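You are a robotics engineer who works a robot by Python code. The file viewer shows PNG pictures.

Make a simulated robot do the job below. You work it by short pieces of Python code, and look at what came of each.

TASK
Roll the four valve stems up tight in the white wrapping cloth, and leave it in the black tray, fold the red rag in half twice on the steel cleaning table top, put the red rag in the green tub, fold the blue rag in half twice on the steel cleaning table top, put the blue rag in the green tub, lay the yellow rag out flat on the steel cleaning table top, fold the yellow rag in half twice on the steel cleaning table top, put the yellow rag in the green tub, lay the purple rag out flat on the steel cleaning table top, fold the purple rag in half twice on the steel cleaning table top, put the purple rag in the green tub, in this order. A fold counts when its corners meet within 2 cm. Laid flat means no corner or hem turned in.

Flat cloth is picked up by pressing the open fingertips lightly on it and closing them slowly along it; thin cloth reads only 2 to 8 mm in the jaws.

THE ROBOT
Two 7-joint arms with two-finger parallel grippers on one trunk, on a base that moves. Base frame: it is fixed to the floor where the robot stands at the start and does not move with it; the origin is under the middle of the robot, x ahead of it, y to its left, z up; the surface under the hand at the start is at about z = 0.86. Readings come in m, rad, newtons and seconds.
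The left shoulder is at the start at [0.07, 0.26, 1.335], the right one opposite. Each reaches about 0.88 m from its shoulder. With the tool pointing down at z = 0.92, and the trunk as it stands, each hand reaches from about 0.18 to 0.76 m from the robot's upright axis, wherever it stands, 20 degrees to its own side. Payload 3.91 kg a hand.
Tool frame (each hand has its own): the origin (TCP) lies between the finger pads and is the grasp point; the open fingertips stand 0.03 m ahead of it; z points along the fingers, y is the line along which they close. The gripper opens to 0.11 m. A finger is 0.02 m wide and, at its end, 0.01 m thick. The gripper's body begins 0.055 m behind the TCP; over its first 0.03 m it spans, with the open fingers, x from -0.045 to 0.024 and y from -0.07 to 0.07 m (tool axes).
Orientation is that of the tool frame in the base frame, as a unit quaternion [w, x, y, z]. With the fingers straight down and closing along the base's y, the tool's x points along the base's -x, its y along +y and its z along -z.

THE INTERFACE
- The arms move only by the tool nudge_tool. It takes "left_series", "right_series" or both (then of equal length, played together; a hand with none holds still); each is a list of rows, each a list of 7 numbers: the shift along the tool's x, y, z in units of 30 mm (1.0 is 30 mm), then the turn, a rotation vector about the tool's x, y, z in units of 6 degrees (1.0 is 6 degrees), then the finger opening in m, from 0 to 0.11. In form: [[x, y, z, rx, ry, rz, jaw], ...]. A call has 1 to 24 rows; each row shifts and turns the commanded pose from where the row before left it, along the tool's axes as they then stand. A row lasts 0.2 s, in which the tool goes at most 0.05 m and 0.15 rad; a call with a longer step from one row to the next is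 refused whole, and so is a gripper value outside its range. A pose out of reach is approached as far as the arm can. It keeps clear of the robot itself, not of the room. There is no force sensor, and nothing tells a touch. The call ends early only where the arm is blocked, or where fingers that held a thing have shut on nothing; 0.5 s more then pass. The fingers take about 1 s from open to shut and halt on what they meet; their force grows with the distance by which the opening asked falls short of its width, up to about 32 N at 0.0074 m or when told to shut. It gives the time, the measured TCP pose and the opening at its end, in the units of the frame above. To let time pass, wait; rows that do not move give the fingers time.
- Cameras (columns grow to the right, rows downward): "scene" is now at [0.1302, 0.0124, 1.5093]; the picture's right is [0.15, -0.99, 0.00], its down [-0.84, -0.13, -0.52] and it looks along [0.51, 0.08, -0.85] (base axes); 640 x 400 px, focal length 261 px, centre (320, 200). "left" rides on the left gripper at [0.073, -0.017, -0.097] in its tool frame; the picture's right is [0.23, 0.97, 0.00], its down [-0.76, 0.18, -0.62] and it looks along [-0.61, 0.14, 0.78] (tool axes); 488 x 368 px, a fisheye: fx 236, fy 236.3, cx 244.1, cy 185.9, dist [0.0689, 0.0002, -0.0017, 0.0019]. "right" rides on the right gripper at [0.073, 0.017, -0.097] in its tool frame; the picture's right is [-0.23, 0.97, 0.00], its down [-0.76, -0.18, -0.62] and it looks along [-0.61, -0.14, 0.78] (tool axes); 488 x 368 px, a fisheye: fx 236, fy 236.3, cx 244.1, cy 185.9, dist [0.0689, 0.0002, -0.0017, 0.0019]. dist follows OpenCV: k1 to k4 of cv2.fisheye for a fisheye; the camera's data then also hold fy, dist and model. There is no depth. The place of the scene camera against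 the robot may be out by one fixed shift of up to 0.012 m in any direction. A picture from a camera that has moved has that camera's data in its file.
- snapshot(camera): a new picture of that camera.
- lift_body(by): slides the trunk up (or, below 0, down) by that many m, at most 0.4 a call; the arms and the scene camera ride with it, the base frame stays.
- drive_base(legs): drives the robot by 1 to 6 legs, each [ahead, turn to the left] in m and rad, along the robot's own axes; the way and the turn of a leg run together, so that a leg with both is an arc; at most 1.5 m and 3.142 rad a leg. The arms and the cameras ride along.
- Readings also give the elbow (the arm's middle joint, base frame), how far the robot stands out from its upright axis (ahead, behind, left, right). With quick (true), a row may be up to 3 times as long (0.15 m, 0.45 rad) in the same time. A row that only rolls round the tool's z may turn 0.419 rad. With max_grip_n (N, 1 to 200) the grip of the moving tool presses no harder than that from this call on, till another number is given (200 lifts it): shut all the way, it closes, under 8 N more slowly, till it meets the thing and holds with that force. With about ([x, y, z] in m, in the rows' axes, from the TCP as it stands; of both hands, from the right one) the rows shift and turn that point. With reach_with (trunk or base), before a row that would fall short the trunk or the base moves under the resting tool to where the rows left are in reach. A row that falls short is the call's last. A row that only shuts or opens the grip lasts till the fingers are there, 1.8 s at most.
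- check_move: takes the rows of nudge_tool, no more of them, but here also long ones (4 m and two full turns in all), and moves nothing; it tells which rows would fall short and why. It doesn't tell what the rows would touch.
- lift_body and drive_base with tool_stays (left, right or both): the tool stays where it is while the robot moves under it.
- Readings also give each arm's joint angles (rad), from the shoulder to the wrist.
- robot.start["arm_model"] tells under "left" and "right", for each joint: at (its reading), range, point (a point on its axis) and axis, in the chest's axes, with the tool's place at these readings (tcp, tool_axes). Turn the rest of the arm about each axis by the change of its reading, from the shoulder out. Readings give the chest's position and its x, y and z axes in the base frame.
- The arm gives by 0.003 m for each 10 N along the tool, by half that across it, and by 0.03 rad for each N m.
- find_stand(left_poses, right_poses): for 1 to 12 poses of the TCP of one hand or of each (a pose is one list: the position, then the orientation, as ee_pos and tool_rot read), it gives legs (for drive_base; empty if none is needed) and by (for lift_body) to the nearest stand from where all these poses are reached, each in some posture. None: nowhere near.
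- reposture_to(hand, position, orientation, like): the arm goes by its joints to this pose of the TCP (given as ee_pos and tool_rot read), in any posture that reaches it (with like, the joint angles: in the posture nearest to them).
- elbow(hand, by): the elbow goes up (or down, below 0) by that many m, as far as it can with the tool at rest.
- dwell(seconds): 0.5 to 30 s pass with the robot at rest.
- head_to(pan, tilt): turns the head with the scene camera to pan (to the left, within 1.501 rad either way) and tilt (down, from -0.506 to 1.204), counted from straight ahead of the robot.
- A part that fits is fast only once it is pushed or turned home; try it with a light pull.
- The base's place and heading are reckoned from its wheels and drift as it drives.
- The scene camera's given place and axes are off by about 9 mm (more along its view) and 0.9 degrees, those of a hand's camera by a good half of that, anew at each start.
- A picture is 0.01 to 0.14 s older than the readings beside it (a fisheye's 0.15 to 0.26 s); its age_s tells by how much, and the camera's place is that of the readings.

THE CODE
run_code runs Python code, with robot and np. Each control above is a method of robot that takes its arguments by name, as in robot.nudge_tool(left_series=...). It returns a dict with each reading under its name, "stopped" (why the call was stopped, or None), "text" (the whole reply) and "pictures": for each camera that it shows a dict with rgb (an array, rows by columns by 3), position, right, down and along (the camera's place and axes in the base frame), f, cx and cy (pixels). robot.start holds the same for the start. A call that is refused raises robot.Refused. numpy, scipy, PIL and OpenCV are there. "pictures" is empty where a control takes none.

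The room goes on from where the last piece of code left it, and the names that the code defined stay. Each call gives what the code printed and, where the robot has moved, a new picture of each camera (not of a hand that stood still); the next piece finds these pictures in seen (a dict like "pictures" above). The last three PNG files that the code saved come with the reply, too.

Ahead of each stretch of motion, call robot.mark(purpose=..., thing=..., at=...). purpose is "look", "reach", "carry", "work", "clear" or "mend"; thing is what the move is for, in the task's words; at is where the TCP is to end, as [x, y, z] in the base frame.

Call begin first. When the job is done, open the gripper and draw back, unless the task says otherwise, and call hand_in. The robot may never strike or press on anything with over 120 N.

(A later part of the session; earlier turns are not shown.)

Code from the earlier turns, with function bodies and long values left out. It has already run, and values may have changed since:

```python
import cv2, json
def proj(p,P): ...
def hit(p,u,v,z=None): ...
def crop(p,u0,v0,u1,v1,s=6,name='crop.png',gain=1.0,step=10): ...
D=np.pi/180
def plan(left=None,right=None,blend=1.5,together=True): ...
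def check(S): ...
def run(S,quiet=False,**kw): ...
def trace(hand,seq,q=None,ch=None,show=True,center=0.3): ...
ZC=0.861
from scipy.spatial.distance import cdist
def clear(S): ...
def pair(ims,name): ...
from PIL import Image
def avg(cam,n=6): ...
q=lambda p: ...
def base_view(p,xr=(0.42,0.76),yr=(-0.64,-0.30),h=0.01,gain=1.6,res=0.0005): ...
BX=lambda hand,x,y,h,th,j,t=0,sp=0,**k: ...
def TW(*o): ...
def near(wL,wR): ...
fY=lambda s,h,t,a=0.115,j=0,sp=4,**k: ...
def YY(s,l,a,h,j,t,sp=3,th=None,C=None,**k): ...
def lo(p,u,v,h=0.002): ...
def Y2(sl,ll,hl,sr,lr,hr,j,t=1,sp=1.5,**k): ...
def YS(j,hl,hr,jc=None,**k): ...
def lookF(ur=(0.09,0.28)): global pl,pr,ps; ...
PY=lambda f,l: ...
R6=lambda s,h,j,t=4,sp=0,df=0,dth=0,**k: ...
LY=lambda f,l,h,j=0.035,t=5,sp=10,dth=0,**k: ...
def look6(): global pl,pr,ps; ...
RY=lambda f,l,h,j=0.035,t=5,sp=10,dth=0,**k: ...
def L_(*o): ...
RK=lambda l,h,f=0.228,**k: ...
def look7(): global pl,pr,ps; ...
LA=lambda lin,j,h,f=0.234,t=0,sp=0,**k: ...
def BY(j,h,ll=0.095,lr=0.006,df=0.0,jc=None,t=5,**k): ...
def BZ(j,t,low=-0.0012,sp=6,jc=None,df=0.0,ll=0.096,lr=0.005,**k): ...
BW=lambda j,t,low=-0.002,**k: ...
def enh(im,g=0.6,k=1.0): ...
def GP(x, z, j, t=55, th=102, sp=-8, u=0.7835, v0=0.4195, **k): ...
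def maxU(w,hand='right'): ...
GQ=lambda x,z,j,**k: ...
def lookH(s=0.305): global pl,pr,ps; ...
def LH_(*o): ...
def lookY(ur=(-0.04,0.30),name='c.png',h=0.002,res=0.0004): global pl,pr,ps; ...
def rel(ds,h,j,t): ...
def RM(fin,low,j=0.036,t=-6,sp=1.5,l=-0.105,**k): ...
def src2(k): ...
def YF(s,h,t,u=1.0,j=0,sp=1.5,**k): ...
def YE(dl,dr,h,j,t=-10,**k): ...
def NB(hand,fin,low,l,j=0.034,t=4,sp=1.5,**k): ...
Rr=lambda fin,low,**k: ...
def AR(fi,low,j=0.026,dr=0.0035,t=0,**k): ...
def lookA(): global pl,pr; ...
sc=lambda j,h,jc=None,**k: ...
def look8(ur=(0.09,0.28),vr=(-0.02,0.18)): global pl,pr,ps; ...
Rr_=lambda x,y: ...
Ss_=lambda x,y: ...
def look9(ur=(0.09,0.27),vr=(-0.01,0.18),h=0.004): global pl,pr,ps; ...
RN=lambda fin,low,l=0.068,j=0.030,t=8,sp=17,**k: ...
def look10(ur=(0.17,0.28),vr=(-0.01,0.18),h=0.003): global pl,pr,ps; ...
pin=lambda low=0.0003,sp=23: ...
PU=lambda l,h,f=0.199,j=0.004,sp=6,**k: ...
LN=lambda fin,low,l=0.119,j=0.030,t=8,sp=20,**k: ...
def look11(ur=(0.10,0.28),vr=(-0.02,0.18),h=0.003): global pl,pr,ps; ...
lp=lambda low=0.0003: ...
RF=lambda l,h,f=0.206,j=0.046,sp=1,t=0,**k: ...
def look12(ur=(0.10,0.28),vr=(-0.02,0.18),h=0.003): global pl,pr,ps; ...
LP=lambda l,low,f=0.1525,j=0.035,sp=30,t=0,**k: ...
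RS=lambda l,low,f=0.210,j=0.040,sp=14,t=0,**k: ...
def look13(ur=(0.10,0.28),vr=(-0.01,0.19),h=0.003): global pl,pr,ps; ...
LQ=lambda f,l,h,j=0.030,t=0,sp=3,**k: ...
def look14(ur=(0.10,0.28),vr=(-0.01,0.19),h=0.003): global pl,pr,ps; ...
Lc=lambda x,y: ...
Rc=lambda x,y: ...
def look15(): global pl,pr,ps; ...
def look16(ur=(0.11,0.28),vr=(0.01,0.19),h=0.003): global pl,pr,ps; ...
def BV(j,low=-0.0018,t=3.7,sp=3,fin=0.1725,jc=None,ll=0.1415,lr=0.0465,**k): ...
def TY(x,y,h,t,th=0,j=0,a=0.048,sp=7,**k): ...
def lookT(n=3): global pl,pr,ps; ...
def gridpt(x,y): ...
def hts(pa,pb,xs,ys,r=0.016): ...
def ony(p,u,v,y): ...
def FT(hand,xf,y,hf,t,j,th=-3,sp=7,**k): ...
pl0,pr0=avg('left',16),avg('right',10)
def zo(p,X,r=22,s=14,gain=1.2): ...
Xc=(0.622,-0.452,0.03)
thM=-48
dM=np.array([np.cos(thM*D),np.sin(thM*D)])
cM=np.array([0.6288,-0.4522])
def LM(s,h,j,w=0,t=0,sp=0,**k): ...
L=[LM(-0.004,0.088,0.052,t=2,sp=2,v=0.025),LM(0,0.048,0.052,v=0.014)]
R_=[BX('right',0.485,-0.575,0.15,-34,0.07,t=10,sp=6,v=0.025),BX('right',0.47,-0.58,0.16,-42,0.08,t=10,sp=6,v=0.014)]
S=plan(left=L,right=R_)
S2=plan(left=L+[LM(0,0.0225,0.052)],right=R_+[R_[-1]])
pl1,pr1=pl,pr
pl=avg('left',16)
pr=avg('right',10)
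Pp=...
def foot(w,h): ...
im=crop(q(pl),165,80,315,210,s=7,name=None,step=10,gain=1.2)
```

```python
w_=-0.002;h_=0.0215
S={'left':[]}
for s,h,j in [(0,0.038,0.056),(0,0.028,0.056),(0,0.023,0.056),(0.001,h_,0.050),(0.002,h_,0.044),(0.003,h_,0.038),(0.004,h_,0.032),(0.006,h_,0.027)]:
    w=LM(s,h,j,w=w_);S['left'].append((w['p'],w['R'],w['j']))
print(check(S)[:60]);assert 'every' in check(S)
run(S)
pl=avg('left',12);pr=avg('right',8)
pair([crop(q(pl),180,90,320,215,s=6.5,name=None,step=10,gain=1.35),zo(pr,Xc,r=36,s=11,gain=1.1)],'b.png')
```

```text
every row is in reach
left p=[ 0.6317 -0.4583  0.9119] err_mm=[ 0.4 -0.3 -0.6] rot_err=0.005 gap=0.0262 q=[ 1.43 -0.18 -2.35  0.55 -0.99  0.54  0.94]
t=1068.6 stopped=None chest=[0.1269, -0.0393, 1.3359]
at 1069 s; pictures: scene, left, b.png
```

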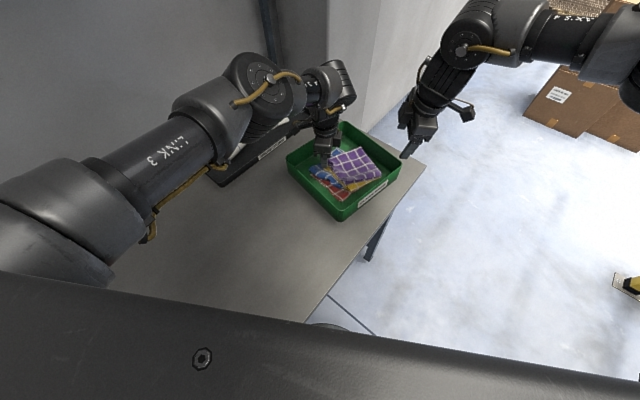

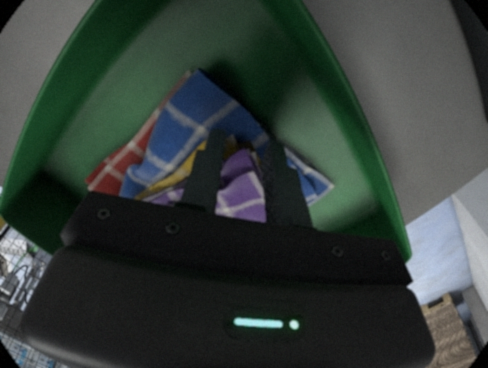

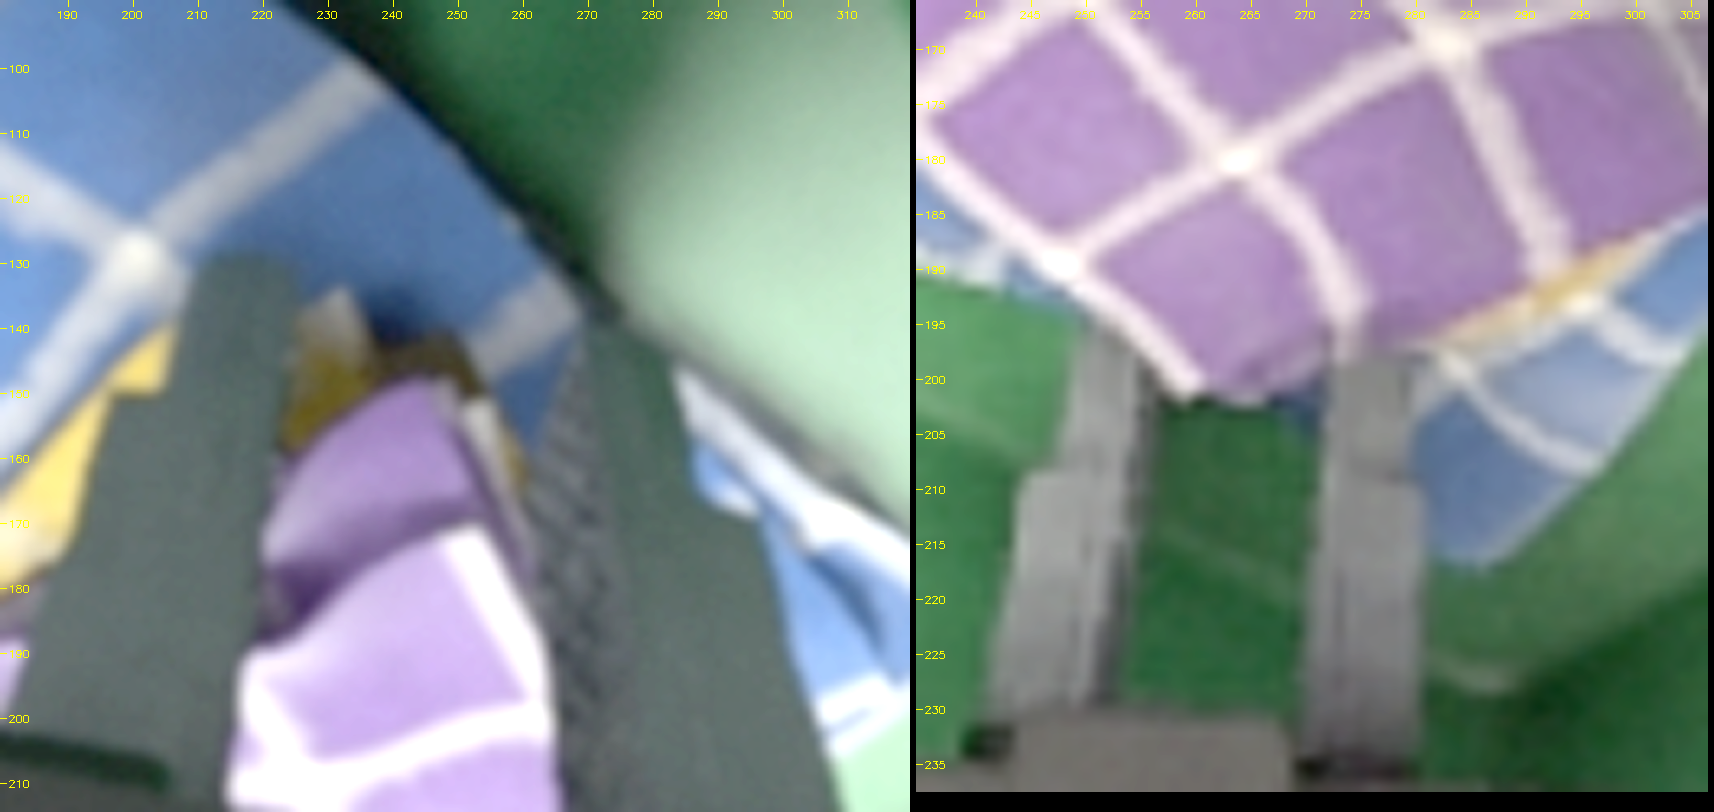

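```python
S={'left':[]}
for s,h,j in [(0.006,0.0245,0.034),(0.006,0.029,0.042),(0.005,0.038,0.050),(0.003,0.052,0.054)]:
    w=LM(s,h,j,w=w_);S['left'].append((w['p'],w['R'],w['j']))
robot.mark(purpose='clear',thing='purple rag',at=[float(x) for x in S['left'][-1][0]])
run(S)
pl2=pl
pl=avg('left',16);pr=avg('right',10);ps=avg('scene',6)
pair([crop(q(pl),190,95,300,205,s=8,name=None,step=10,gain=1.25),zo(pr,Xc,r=30,s=14,gain=1.1)],'b.png')
pair([base_view(q(p),xr=(0.47,0.69),yr=(-0.61,-0.38),h=0.033,gain=1.1,res=0.0004) for p in(pl,ps,pr)],'a.png')
```

```text
left p=[ 0.6292 -0.4559  0.943 ] err_mm=[-0.1 -0.1 -0. ] rot_err=0.003 gap=0.0541 q=[ 1.51 -0.12 -2.26  0.7  -1.04  0.46  0.96]
t=1069.9 stopped=None chest=[0.1268, -0.0391, 1.3359]
at 1070 s; pictures: scene, left, b.png, a.png
```

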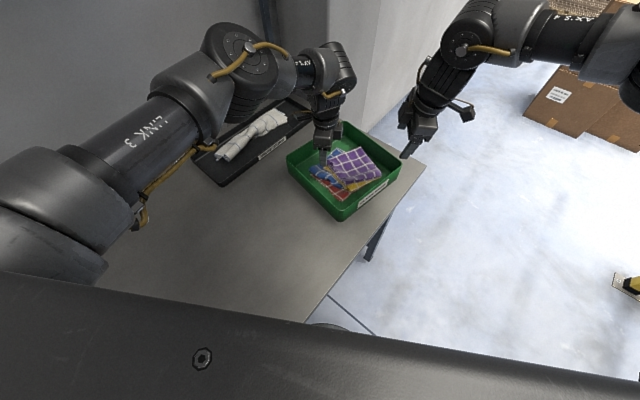

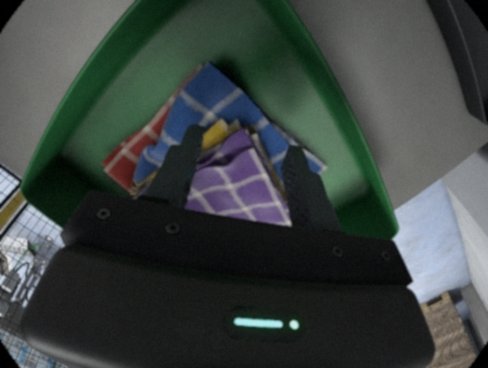

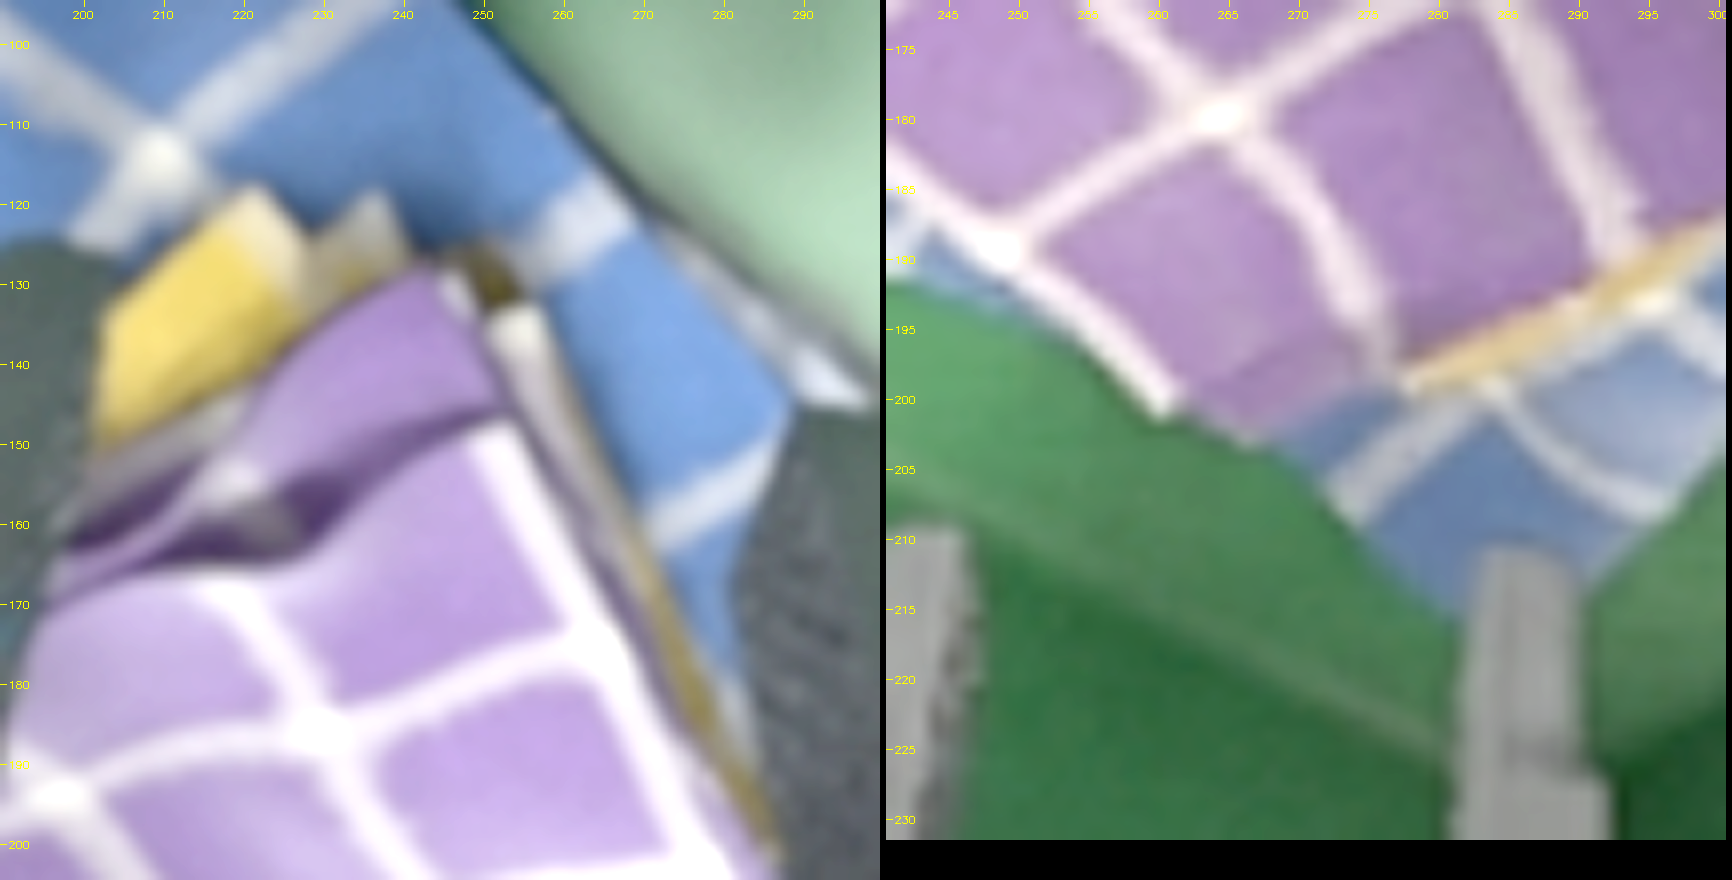

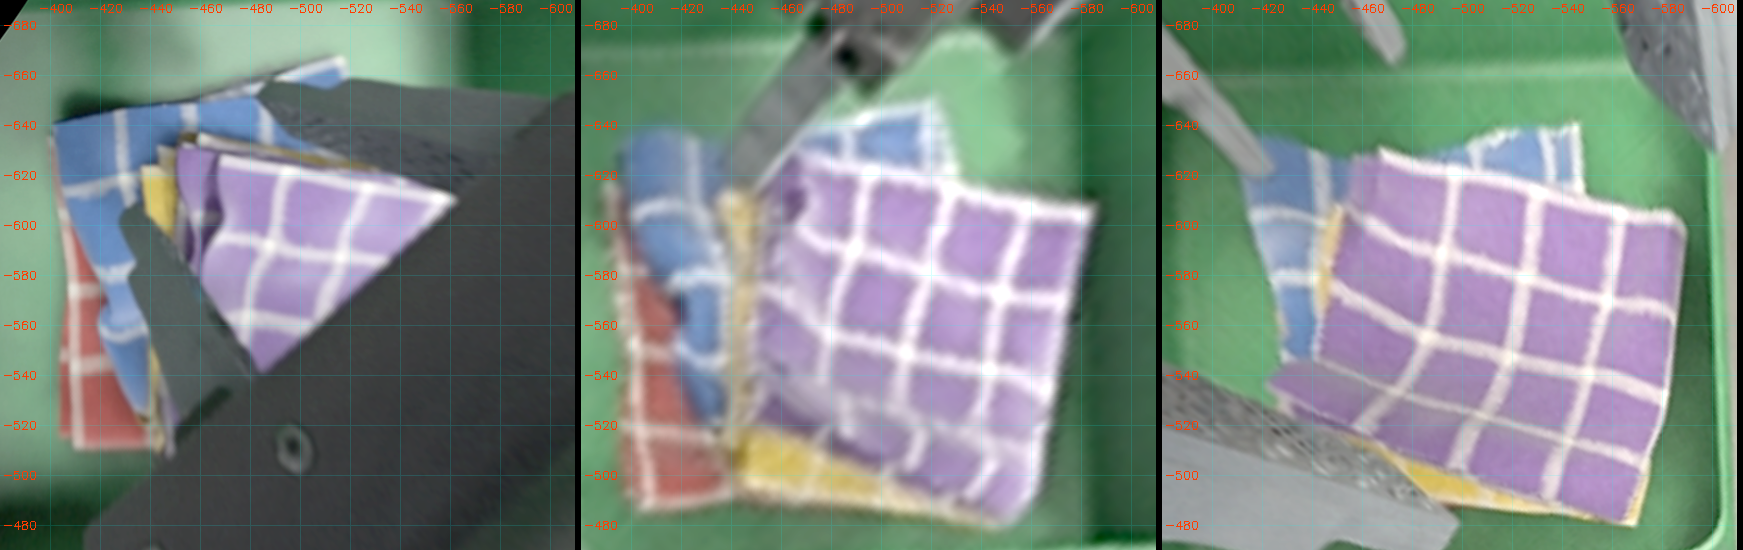

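```python
H_=lambda p,u,v,h:np.round((hit(p,u,v,ZC+h)-[0,0,ZC])*1000,1)
Pq=[H_(pl,256.7,132,0.0275),H_(pl,246.7,128,0.0285),TW((pl,243,127),(pr,267.5,203))[0],TW((pl,253.7,147),(pr,260,201.5))[0]]
print(np.array(Pq));print(np.round(cdist(Pq,Pq),1))
Ya=TW((pl,222,117),(pl1,291.5,88.5));Yc=TW((pl,251,124.5),(pl1,301,101),(pl2,250,141));print(Ya,Yc)
print('b',[H_(pl,237,118,h) for h in(0.015,0.019,0.023)])
Yq=[Ya[0],H_(pl,237,118,0.019),Yc[0],np.array([625.9,-454.2,25.3])]
print(np.round(cdist(Yq,Yq),1))
```

```text
[[ 636.1 -461.8   27.5]
 [ 632.2 -454.6   28.5]
 [ 630.5 -452.6   28.3]
 [ 629.5 -467.8   34.7]]
[[ 0.   8.2 10.8 11.5]
 [ 8.2  0.   2.6 14.8]
 [10.8  2.6  0.  16.5]
 [11.5 14.8 16.5  0. ]]
(array([ 620.4, -439.7,   21.6]), [0.0004, 0.0004]) (array([ 634.3, -459. ,   14.5]), [0.0013, 0.0008, 0.0012])
b [array([ 627.4, -448.4,   15. ]), array([ 628.5, -447.2,   19. ]), array([ 629.6, -445.9,   23. ])]
[[ 0.  11.3 24.8 15.9]
 [11.3  0.  13.9  9.8]
 [24.8 13.9  0.  14.5]
 [15.9  9.8 14.5  0. ]]
at 1070 s; pictures: none, as the robot has not moved
```

```python
w_=0.005;h_=0.0152
S={'left':[]}
for s,h,j,ww in [(0.0,0.040,0.050,0.003),(-0.001,0.028,0.050,w_),(-0.001,0.019,0.050,w_),(-0.001,h_,0.050,w_),(0.0,h_,0.044,w_),(0.002,h_,0.038,w_),(0.004,h_,0.032,w_),(0.006,h_,0.027,w_)]:
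    w=LM(s,h,j,w=ww);S['left'].append((w['p'],w['R'],w['j']))
im=crop(q(pl),185,85,305,185,s=8,name=None,step=10,gain=1.2)
for w,col in((LM(-0.001,0.021,0.050,w=w_),(255,0,0)),(LM(0.006,0.021,0.027,w=w_),(0,255,255))):
    for F in foot(w,0):
        uv=((proj(pl,F)-[185,85]+.5)*8).astype(np.int32);cv2.polylines(im,[uv],True,col,1)
Image.fromarray(im).save('a.png')
print(check(S)[:60]);t_=trace('left',S['left'],show=False);print(t_[:,:7].min(0).round(2),t_[:,:7].max(0).round(2))
print('blue cross',H_(pl,210,113.3,0.0201))
```

```text
every row is in reach
[ 1.43 -0.17 -2.39  0.59 -1.06  0.41  0.92] [ 1.48 -0.11 -2.23  0.69 -0.94  0.54  0.98]
blue cross [ 614.7 -432.    20.1]
at 1070 s; pictures: scene, a.png
```

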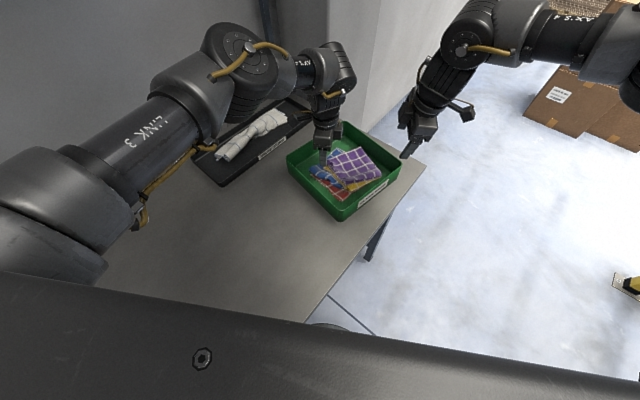

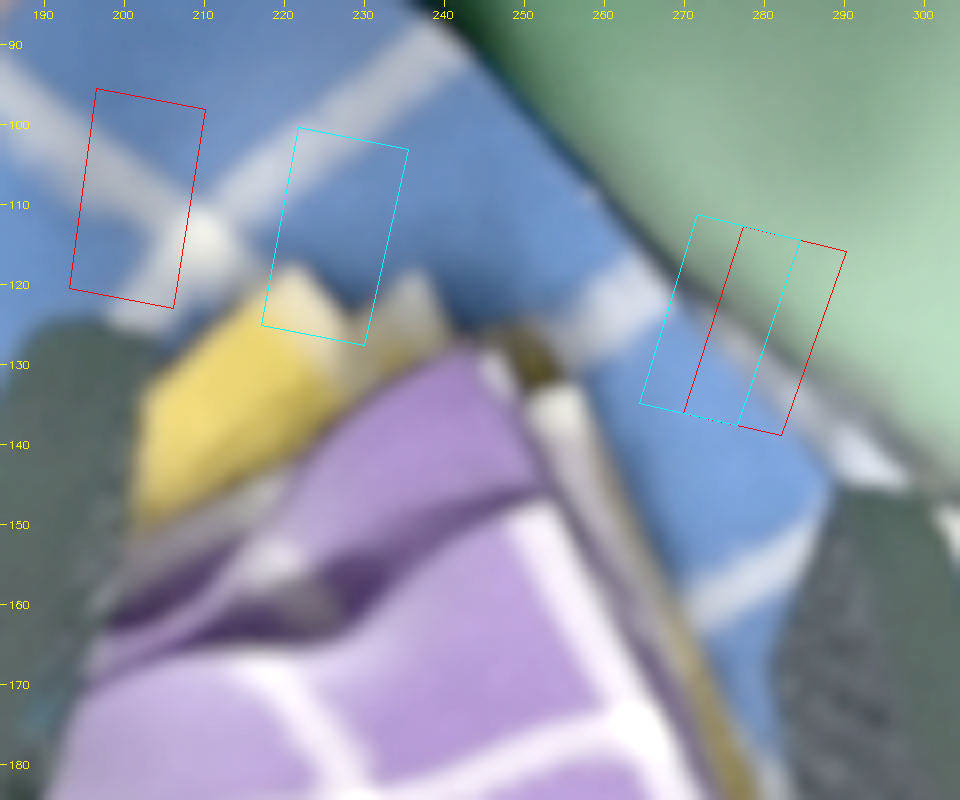

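```python
w_=0.0025
S={'left':[]}
for s,h,j,ww in [(0.0,0.040,0.054,0.001),(-0.0015,0.028,0.054,w_),(-0.0015,0.019,0.054,w_),(-0.0015,h_,0.054,w_),(0.0,h_,0.046,w_),(0.002,h_,0.039,w_),(0.004,h_,0.033,w_),(0.006,h_,0.028,w_)]:
    w=LM(s,h,j,w=ww);S['left'].append((w['p'],w['R'],w['j']))
assert 'every' in check(S)
robot.mark(purpose='mend',thing='yellow rag',at=[float(x) for x in S['left'][-1][0]])
run(S)
pl3=pl
pl=avg('left',12);pr=avg('right',8)
pair([crop(q(pl),180,100,320,225,s=6.5,name=None,step=10,gain=1.35),zo(pr,Xc,r=36,s=11,gain=1.1)],'b.png')
```

```text
left p=[ 0.6349 -0.4549  0.906 ] err_mm=[ 0.2  0.1 -0.2] rot_err=0.006 gap=0.0282 q=[ 1.42 -0.18 -2.35  0.53 -0.99  0.53  0.92]
t=1071.8 stopped=None chest=[0.1269, -0.0392, 1.3359]
at 1072 s; pictures: scene, left, b.png
```

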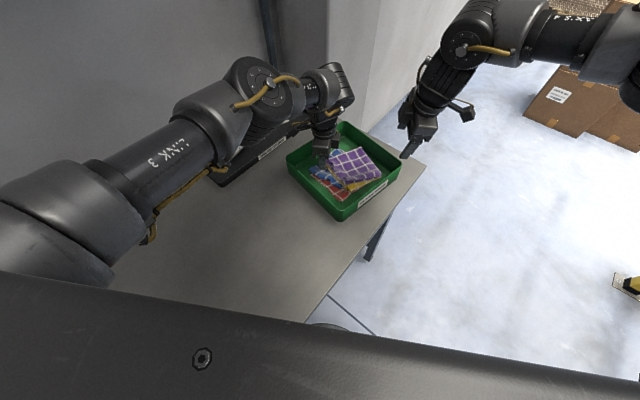

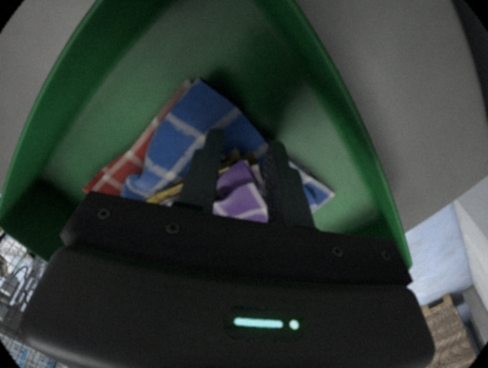

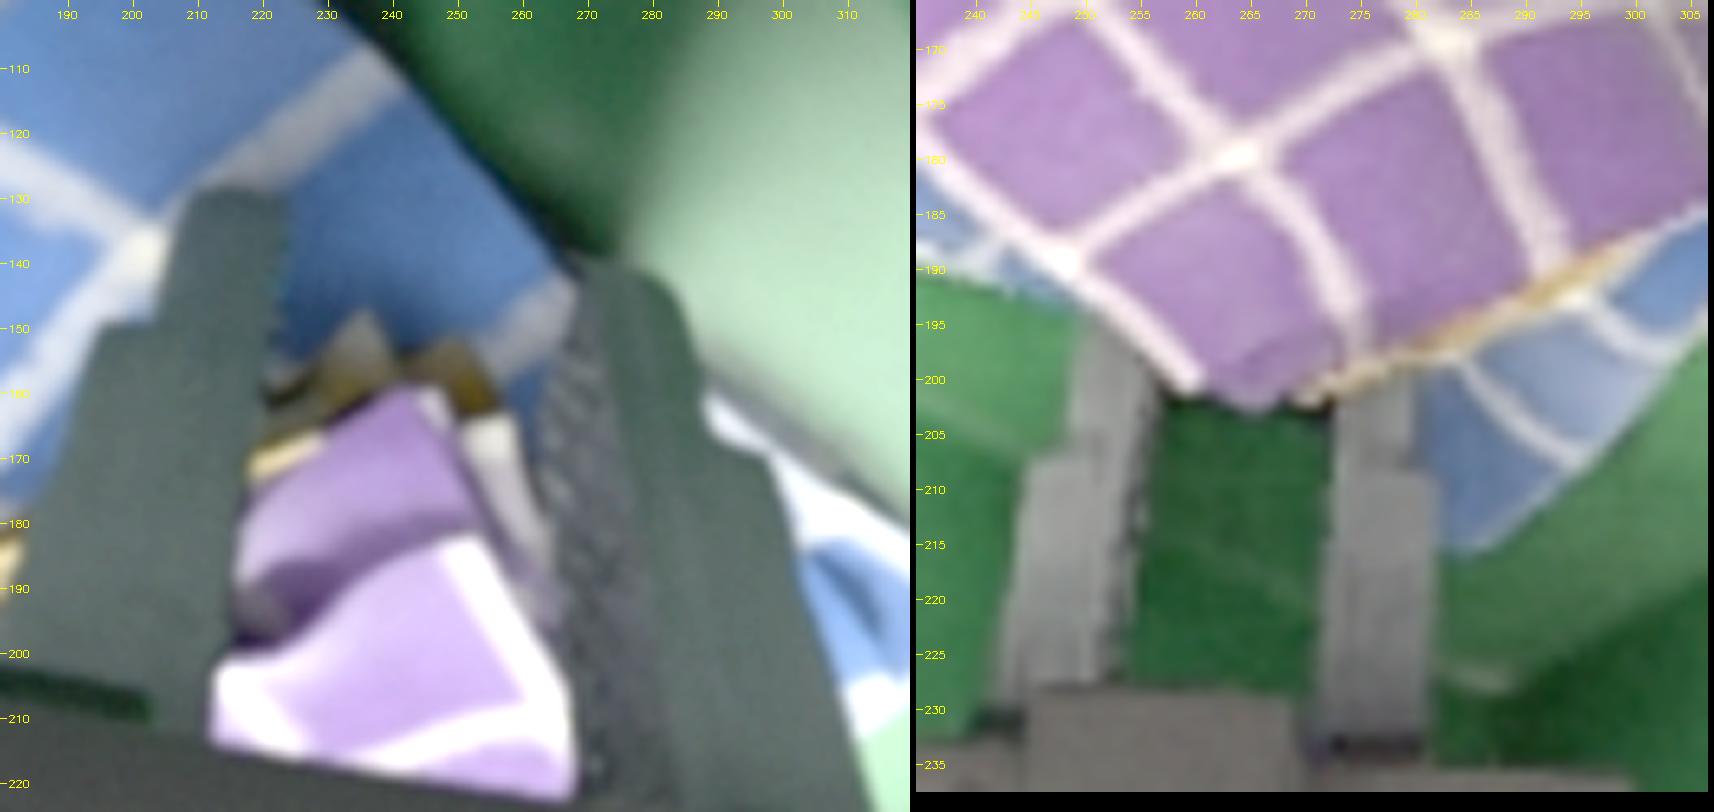

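```python
S={'left':[]}
for s,h,j in [(0.0045,0.018,0.034),(0.003,0.024,0.044),(0.002,0.036,0.052),(0.002,0.052,0.054)]:
    w=LM(s,h,j,w=w_);S['left'].append((w['p'],w['R'],w['j']))
robot.mark(purpose='clear',thing='yellow rag',at=[float(x) for x in S['left'][-1][0]])
run(S)
pl4=pl
pl=avg('left',16);pr=avg('right',10);ps=avg('scene',6)
pair([crop(q(pl),190,95,300,205,s=8,name=None,step=10,gain=1.25),zo(pr,Xc,r=30,s=14,gain=1.1)],'b.png')
pair([base_view(q(p),xr=(0.58,0.67),yr=(-0.50,-0.41),h=0.022,gain=1.2,res=0.00013) for p in(pl3,pl)],'a.png')
```

```text
left p=[ 0.6319 -0.4523  0.9429] err_mm=[-0.1 -0.3 -0.1] rot_err=0.003 gap=0.0547 q=[ 1.51 -0.11 -2.22  0.72 -1.06  0.42  0.94]
t=1073.4 stopped=None chest=[0.1271, -0.0394, 1.3359]
at 1073 s; pictures: scene, left, b.png, a.png
```

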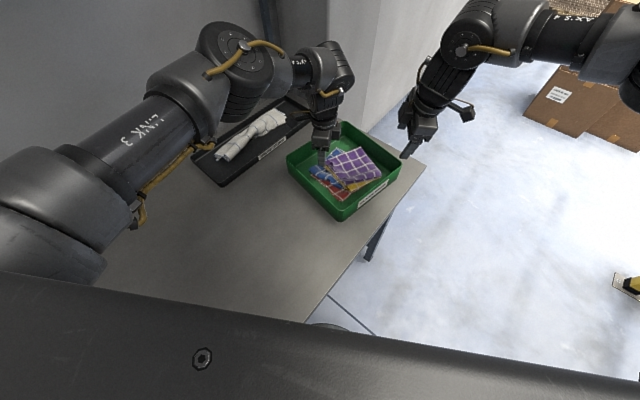

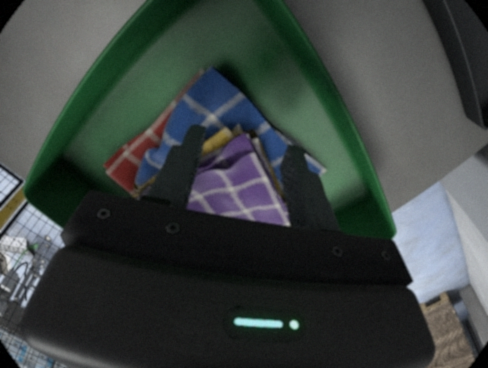

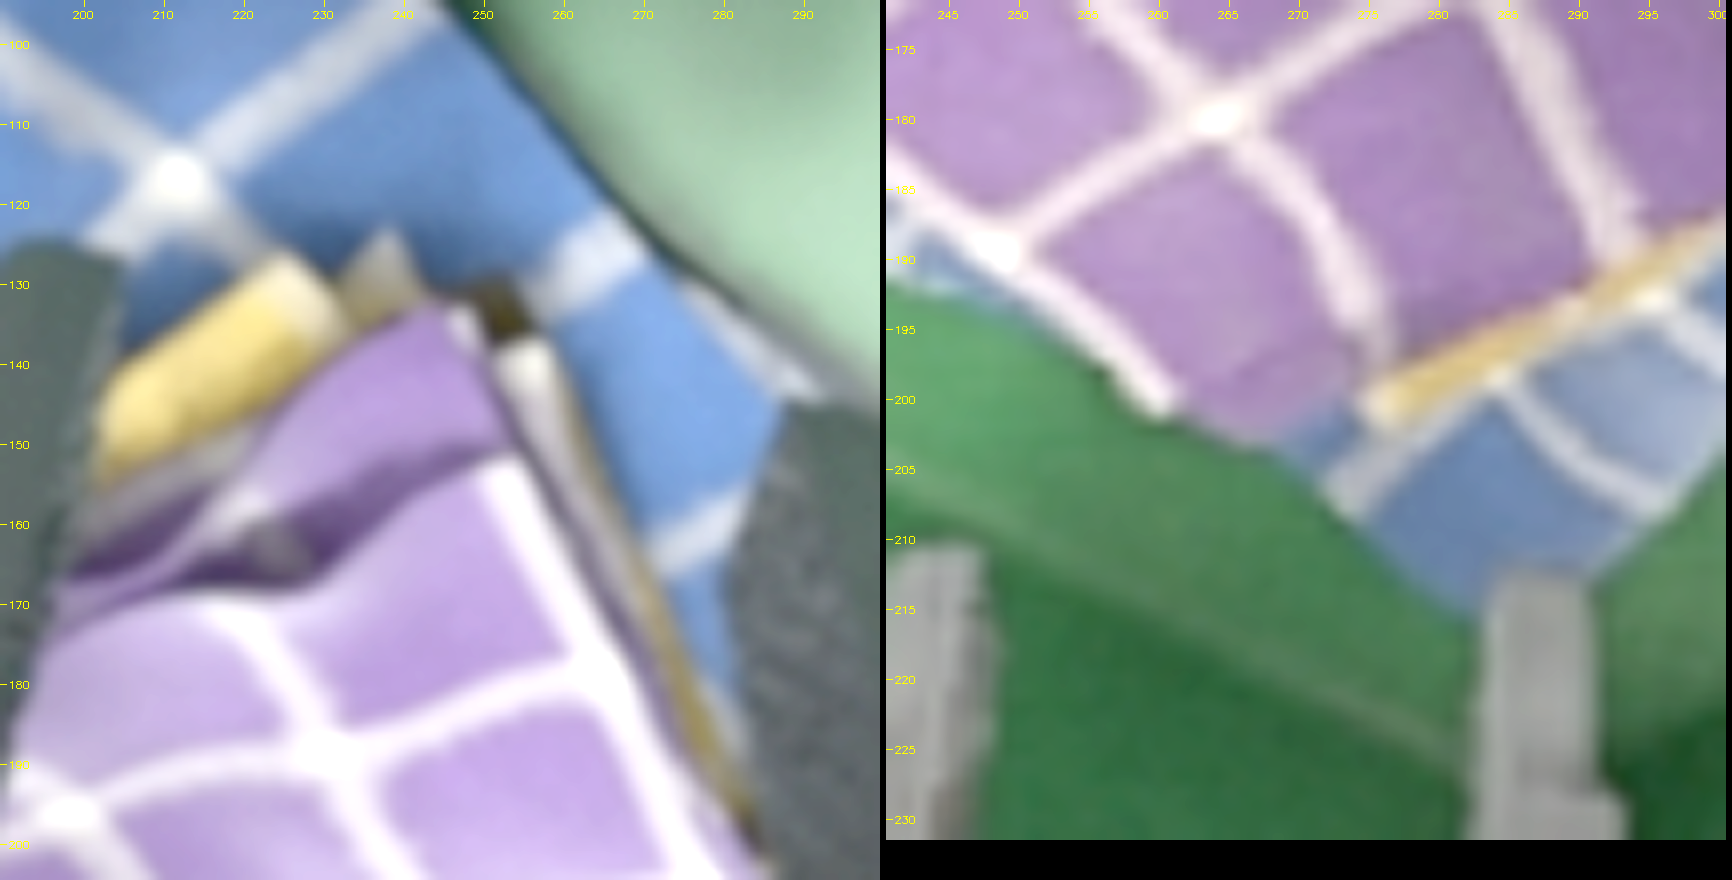

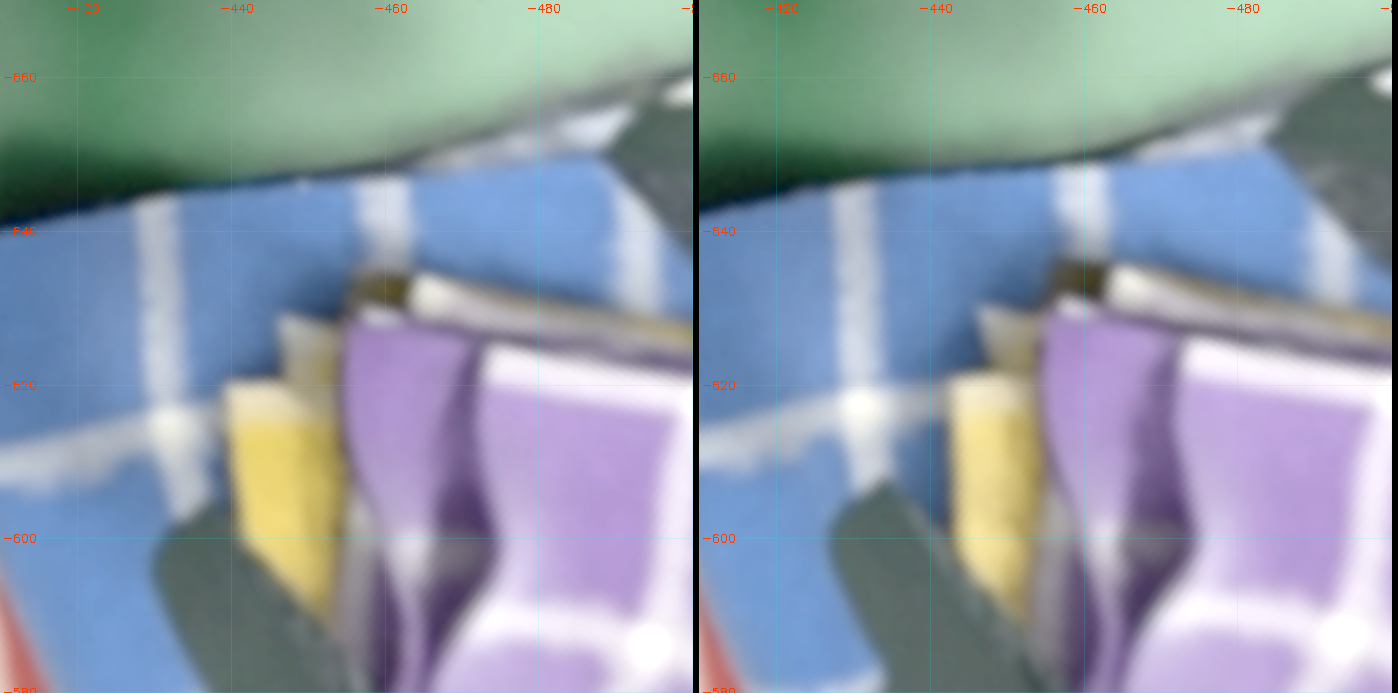

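```python
Ya=TW((pl,225,126),(pr,276,202.5));print('a',Ya)
Yc=TW((pl,253,129),(pl4,251,151.3),(pl3,251,124.5),(pl1,301,101),(pl2,250,141));print('c',Yc,[H_(pl,253,129,h) for h in(0.014,0.018,0.022)])
Yb=TW((pl,238,122.5),(pl4,235.5,146.5),(pl3,237,118),(pl2,232.5,133.5));print('b',Yb,[H_(pl,238,122.5,h) for h in(0.014,0.018,0.022)])
Yq=[Ya[0],Yb[0],Yc[0],np.array([625.9,-454.2,25.3])];print(np.round(cdist(Yq,Yq),1))
Pq=[H_(pl,258,136,0.0275),H_(pl,247.5,132.5,0.0285),TW((pl,243.5,131.5),(pr,267.5,203))[0],TW((pl,254.3,151),(pr,260,201.5))[0]]
print(np.array(Pq));print(np.round(cdist(Pq,Pq),1))
pl=avg('left',30)
crop(q(pl),212,112,272,162,s=18,name='a.png',step=5,gain=1.7)
Image.fromarray(q(pl)['rgb'][40:230,80:360]).resize((1400,950),Image.BICUBIC).save('b.png')
```

```text
a (array([ 622.2, -441.8,   25.7]), [0.0005, 0.0005])
c (array([ 634.7, -459.9,   13.4]), [0.0004, 0.0017, 0.0019, 0.0011, 0.0004]) [array([ 634.5, -459.9,   14. ]), array([ 635.5, -458.3,   18. ]), array([ 636.4, -456.7,   22. ])]
b (array([ 629.9, -447.9,   18.2]), [0.001, 0.0027, 0.0016, 0.0009]) [array([ 628. , -448.6,   14. ]), array([ 629.1, -447.2,   18. ]), array([ 630.3, -445.9,   22. ])]
[[ 0.  12.4 25.2 12.9]
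 [12.4  0.  13.8 10.3]
 [25.2 13.8  0.  15.9]
 [12.9 10.3 15.9  0. ]]
[[ 637.6 -461.4   27.5]
 [ 633.1 -454.1   28.5]
 [ 631.1 -452.4   27.6]
 [ 630.3 -467.6   33.8]]
[[ 0.   8.6 11.1 11.5]
 [ 8.6  0.   2.8 14.8]
 [11.1  2.8  0.  16.4]
 [11.5 14.8 16.4  0. ]]
at 1073 s; pictures: a.png, b.png
```

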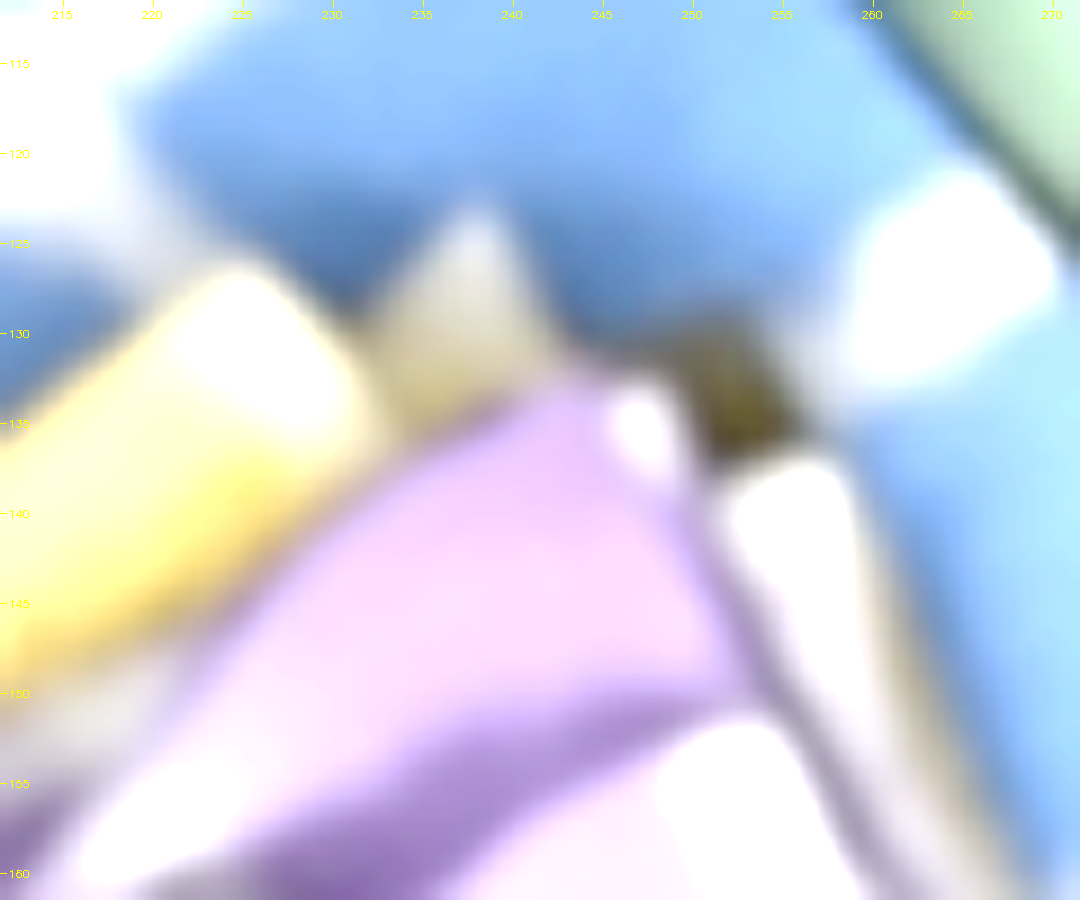

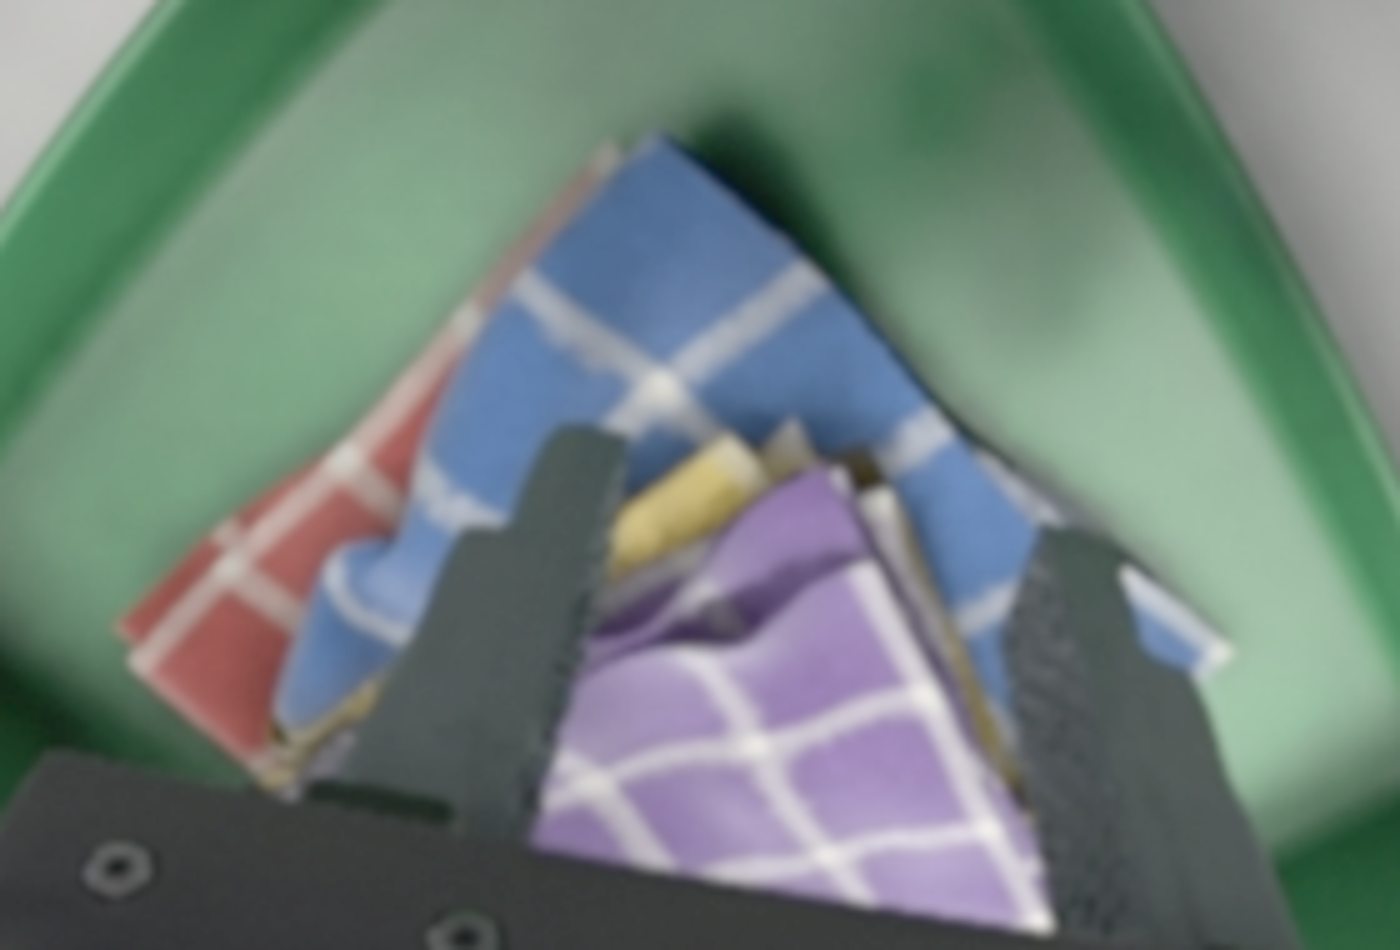

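```python
L=[LM(0.0,0.105,0.07,w=0.0,t=3,sp=2,v=0.03),BX('left',0.53,-0.33,0.20,-47,0.09,t=8,sp=4,v=0.04),BX('left',0.49,-0.25,0.23,-47,0.09,t=8,sp=4,v=0.04)]
R_=[BX('right',0.455,-0.572,0.18,-43,0.085,t=10,sp=6,v=0.03),BX('right',0.40,-0.54,0.215,-46,0.09,t=9,sp=5,v=0.04),BX('right',0.37,-0.52,0.23,-47,0.09,t=8,sp=4,v=0.04)]
S=plan(left=L,right=R_);print(len(S['left']),clear(S).min(),check(S)[:80]);assert 'every' in check(S) and clear(S).min()>0.03
robot.mark(purpose='clear',thing='purple rag',at=[float(x) for x in L[-1]['p']])
run(S)
ps=avg('scene',10);pl=avg('left',6);pr=avg('right',6)
crop(q(ps),180,80,430,240,s=6,name='a.png',step=20)
pair([base_view(q(p),xr=(0.44,0.72),yr=(-0.62,-0.35),h=0.03,gain=1.05,res=0.0005) for p in(pl,ps,pr)],'b.png')
```

```text
11 0.121 every row is in reach
left p=[ 0.4896 -0.246   1.1203] err_mm=[ 0.9 -0.5 -0.3] rot_err=0.002 gap=0.0898 q=[ 1.96  0.34 -1.87  2.37 -1.19 -0.02  2.  ]
right p=[ 0.3653 -0.5182  1.1203] err_mm=[-0.3  0.2 -0.3] rot_err=0.006 gap=0.0911 q=[ 1.88  0.43 -1.87  1.94 -1.23  0.07  1.5 ]
t=1076.1 stopped=None chest=[0.1272, -0.0393, 1.3355]
at 1076 s; pictures: scene, right, left, a.png, b.png
```

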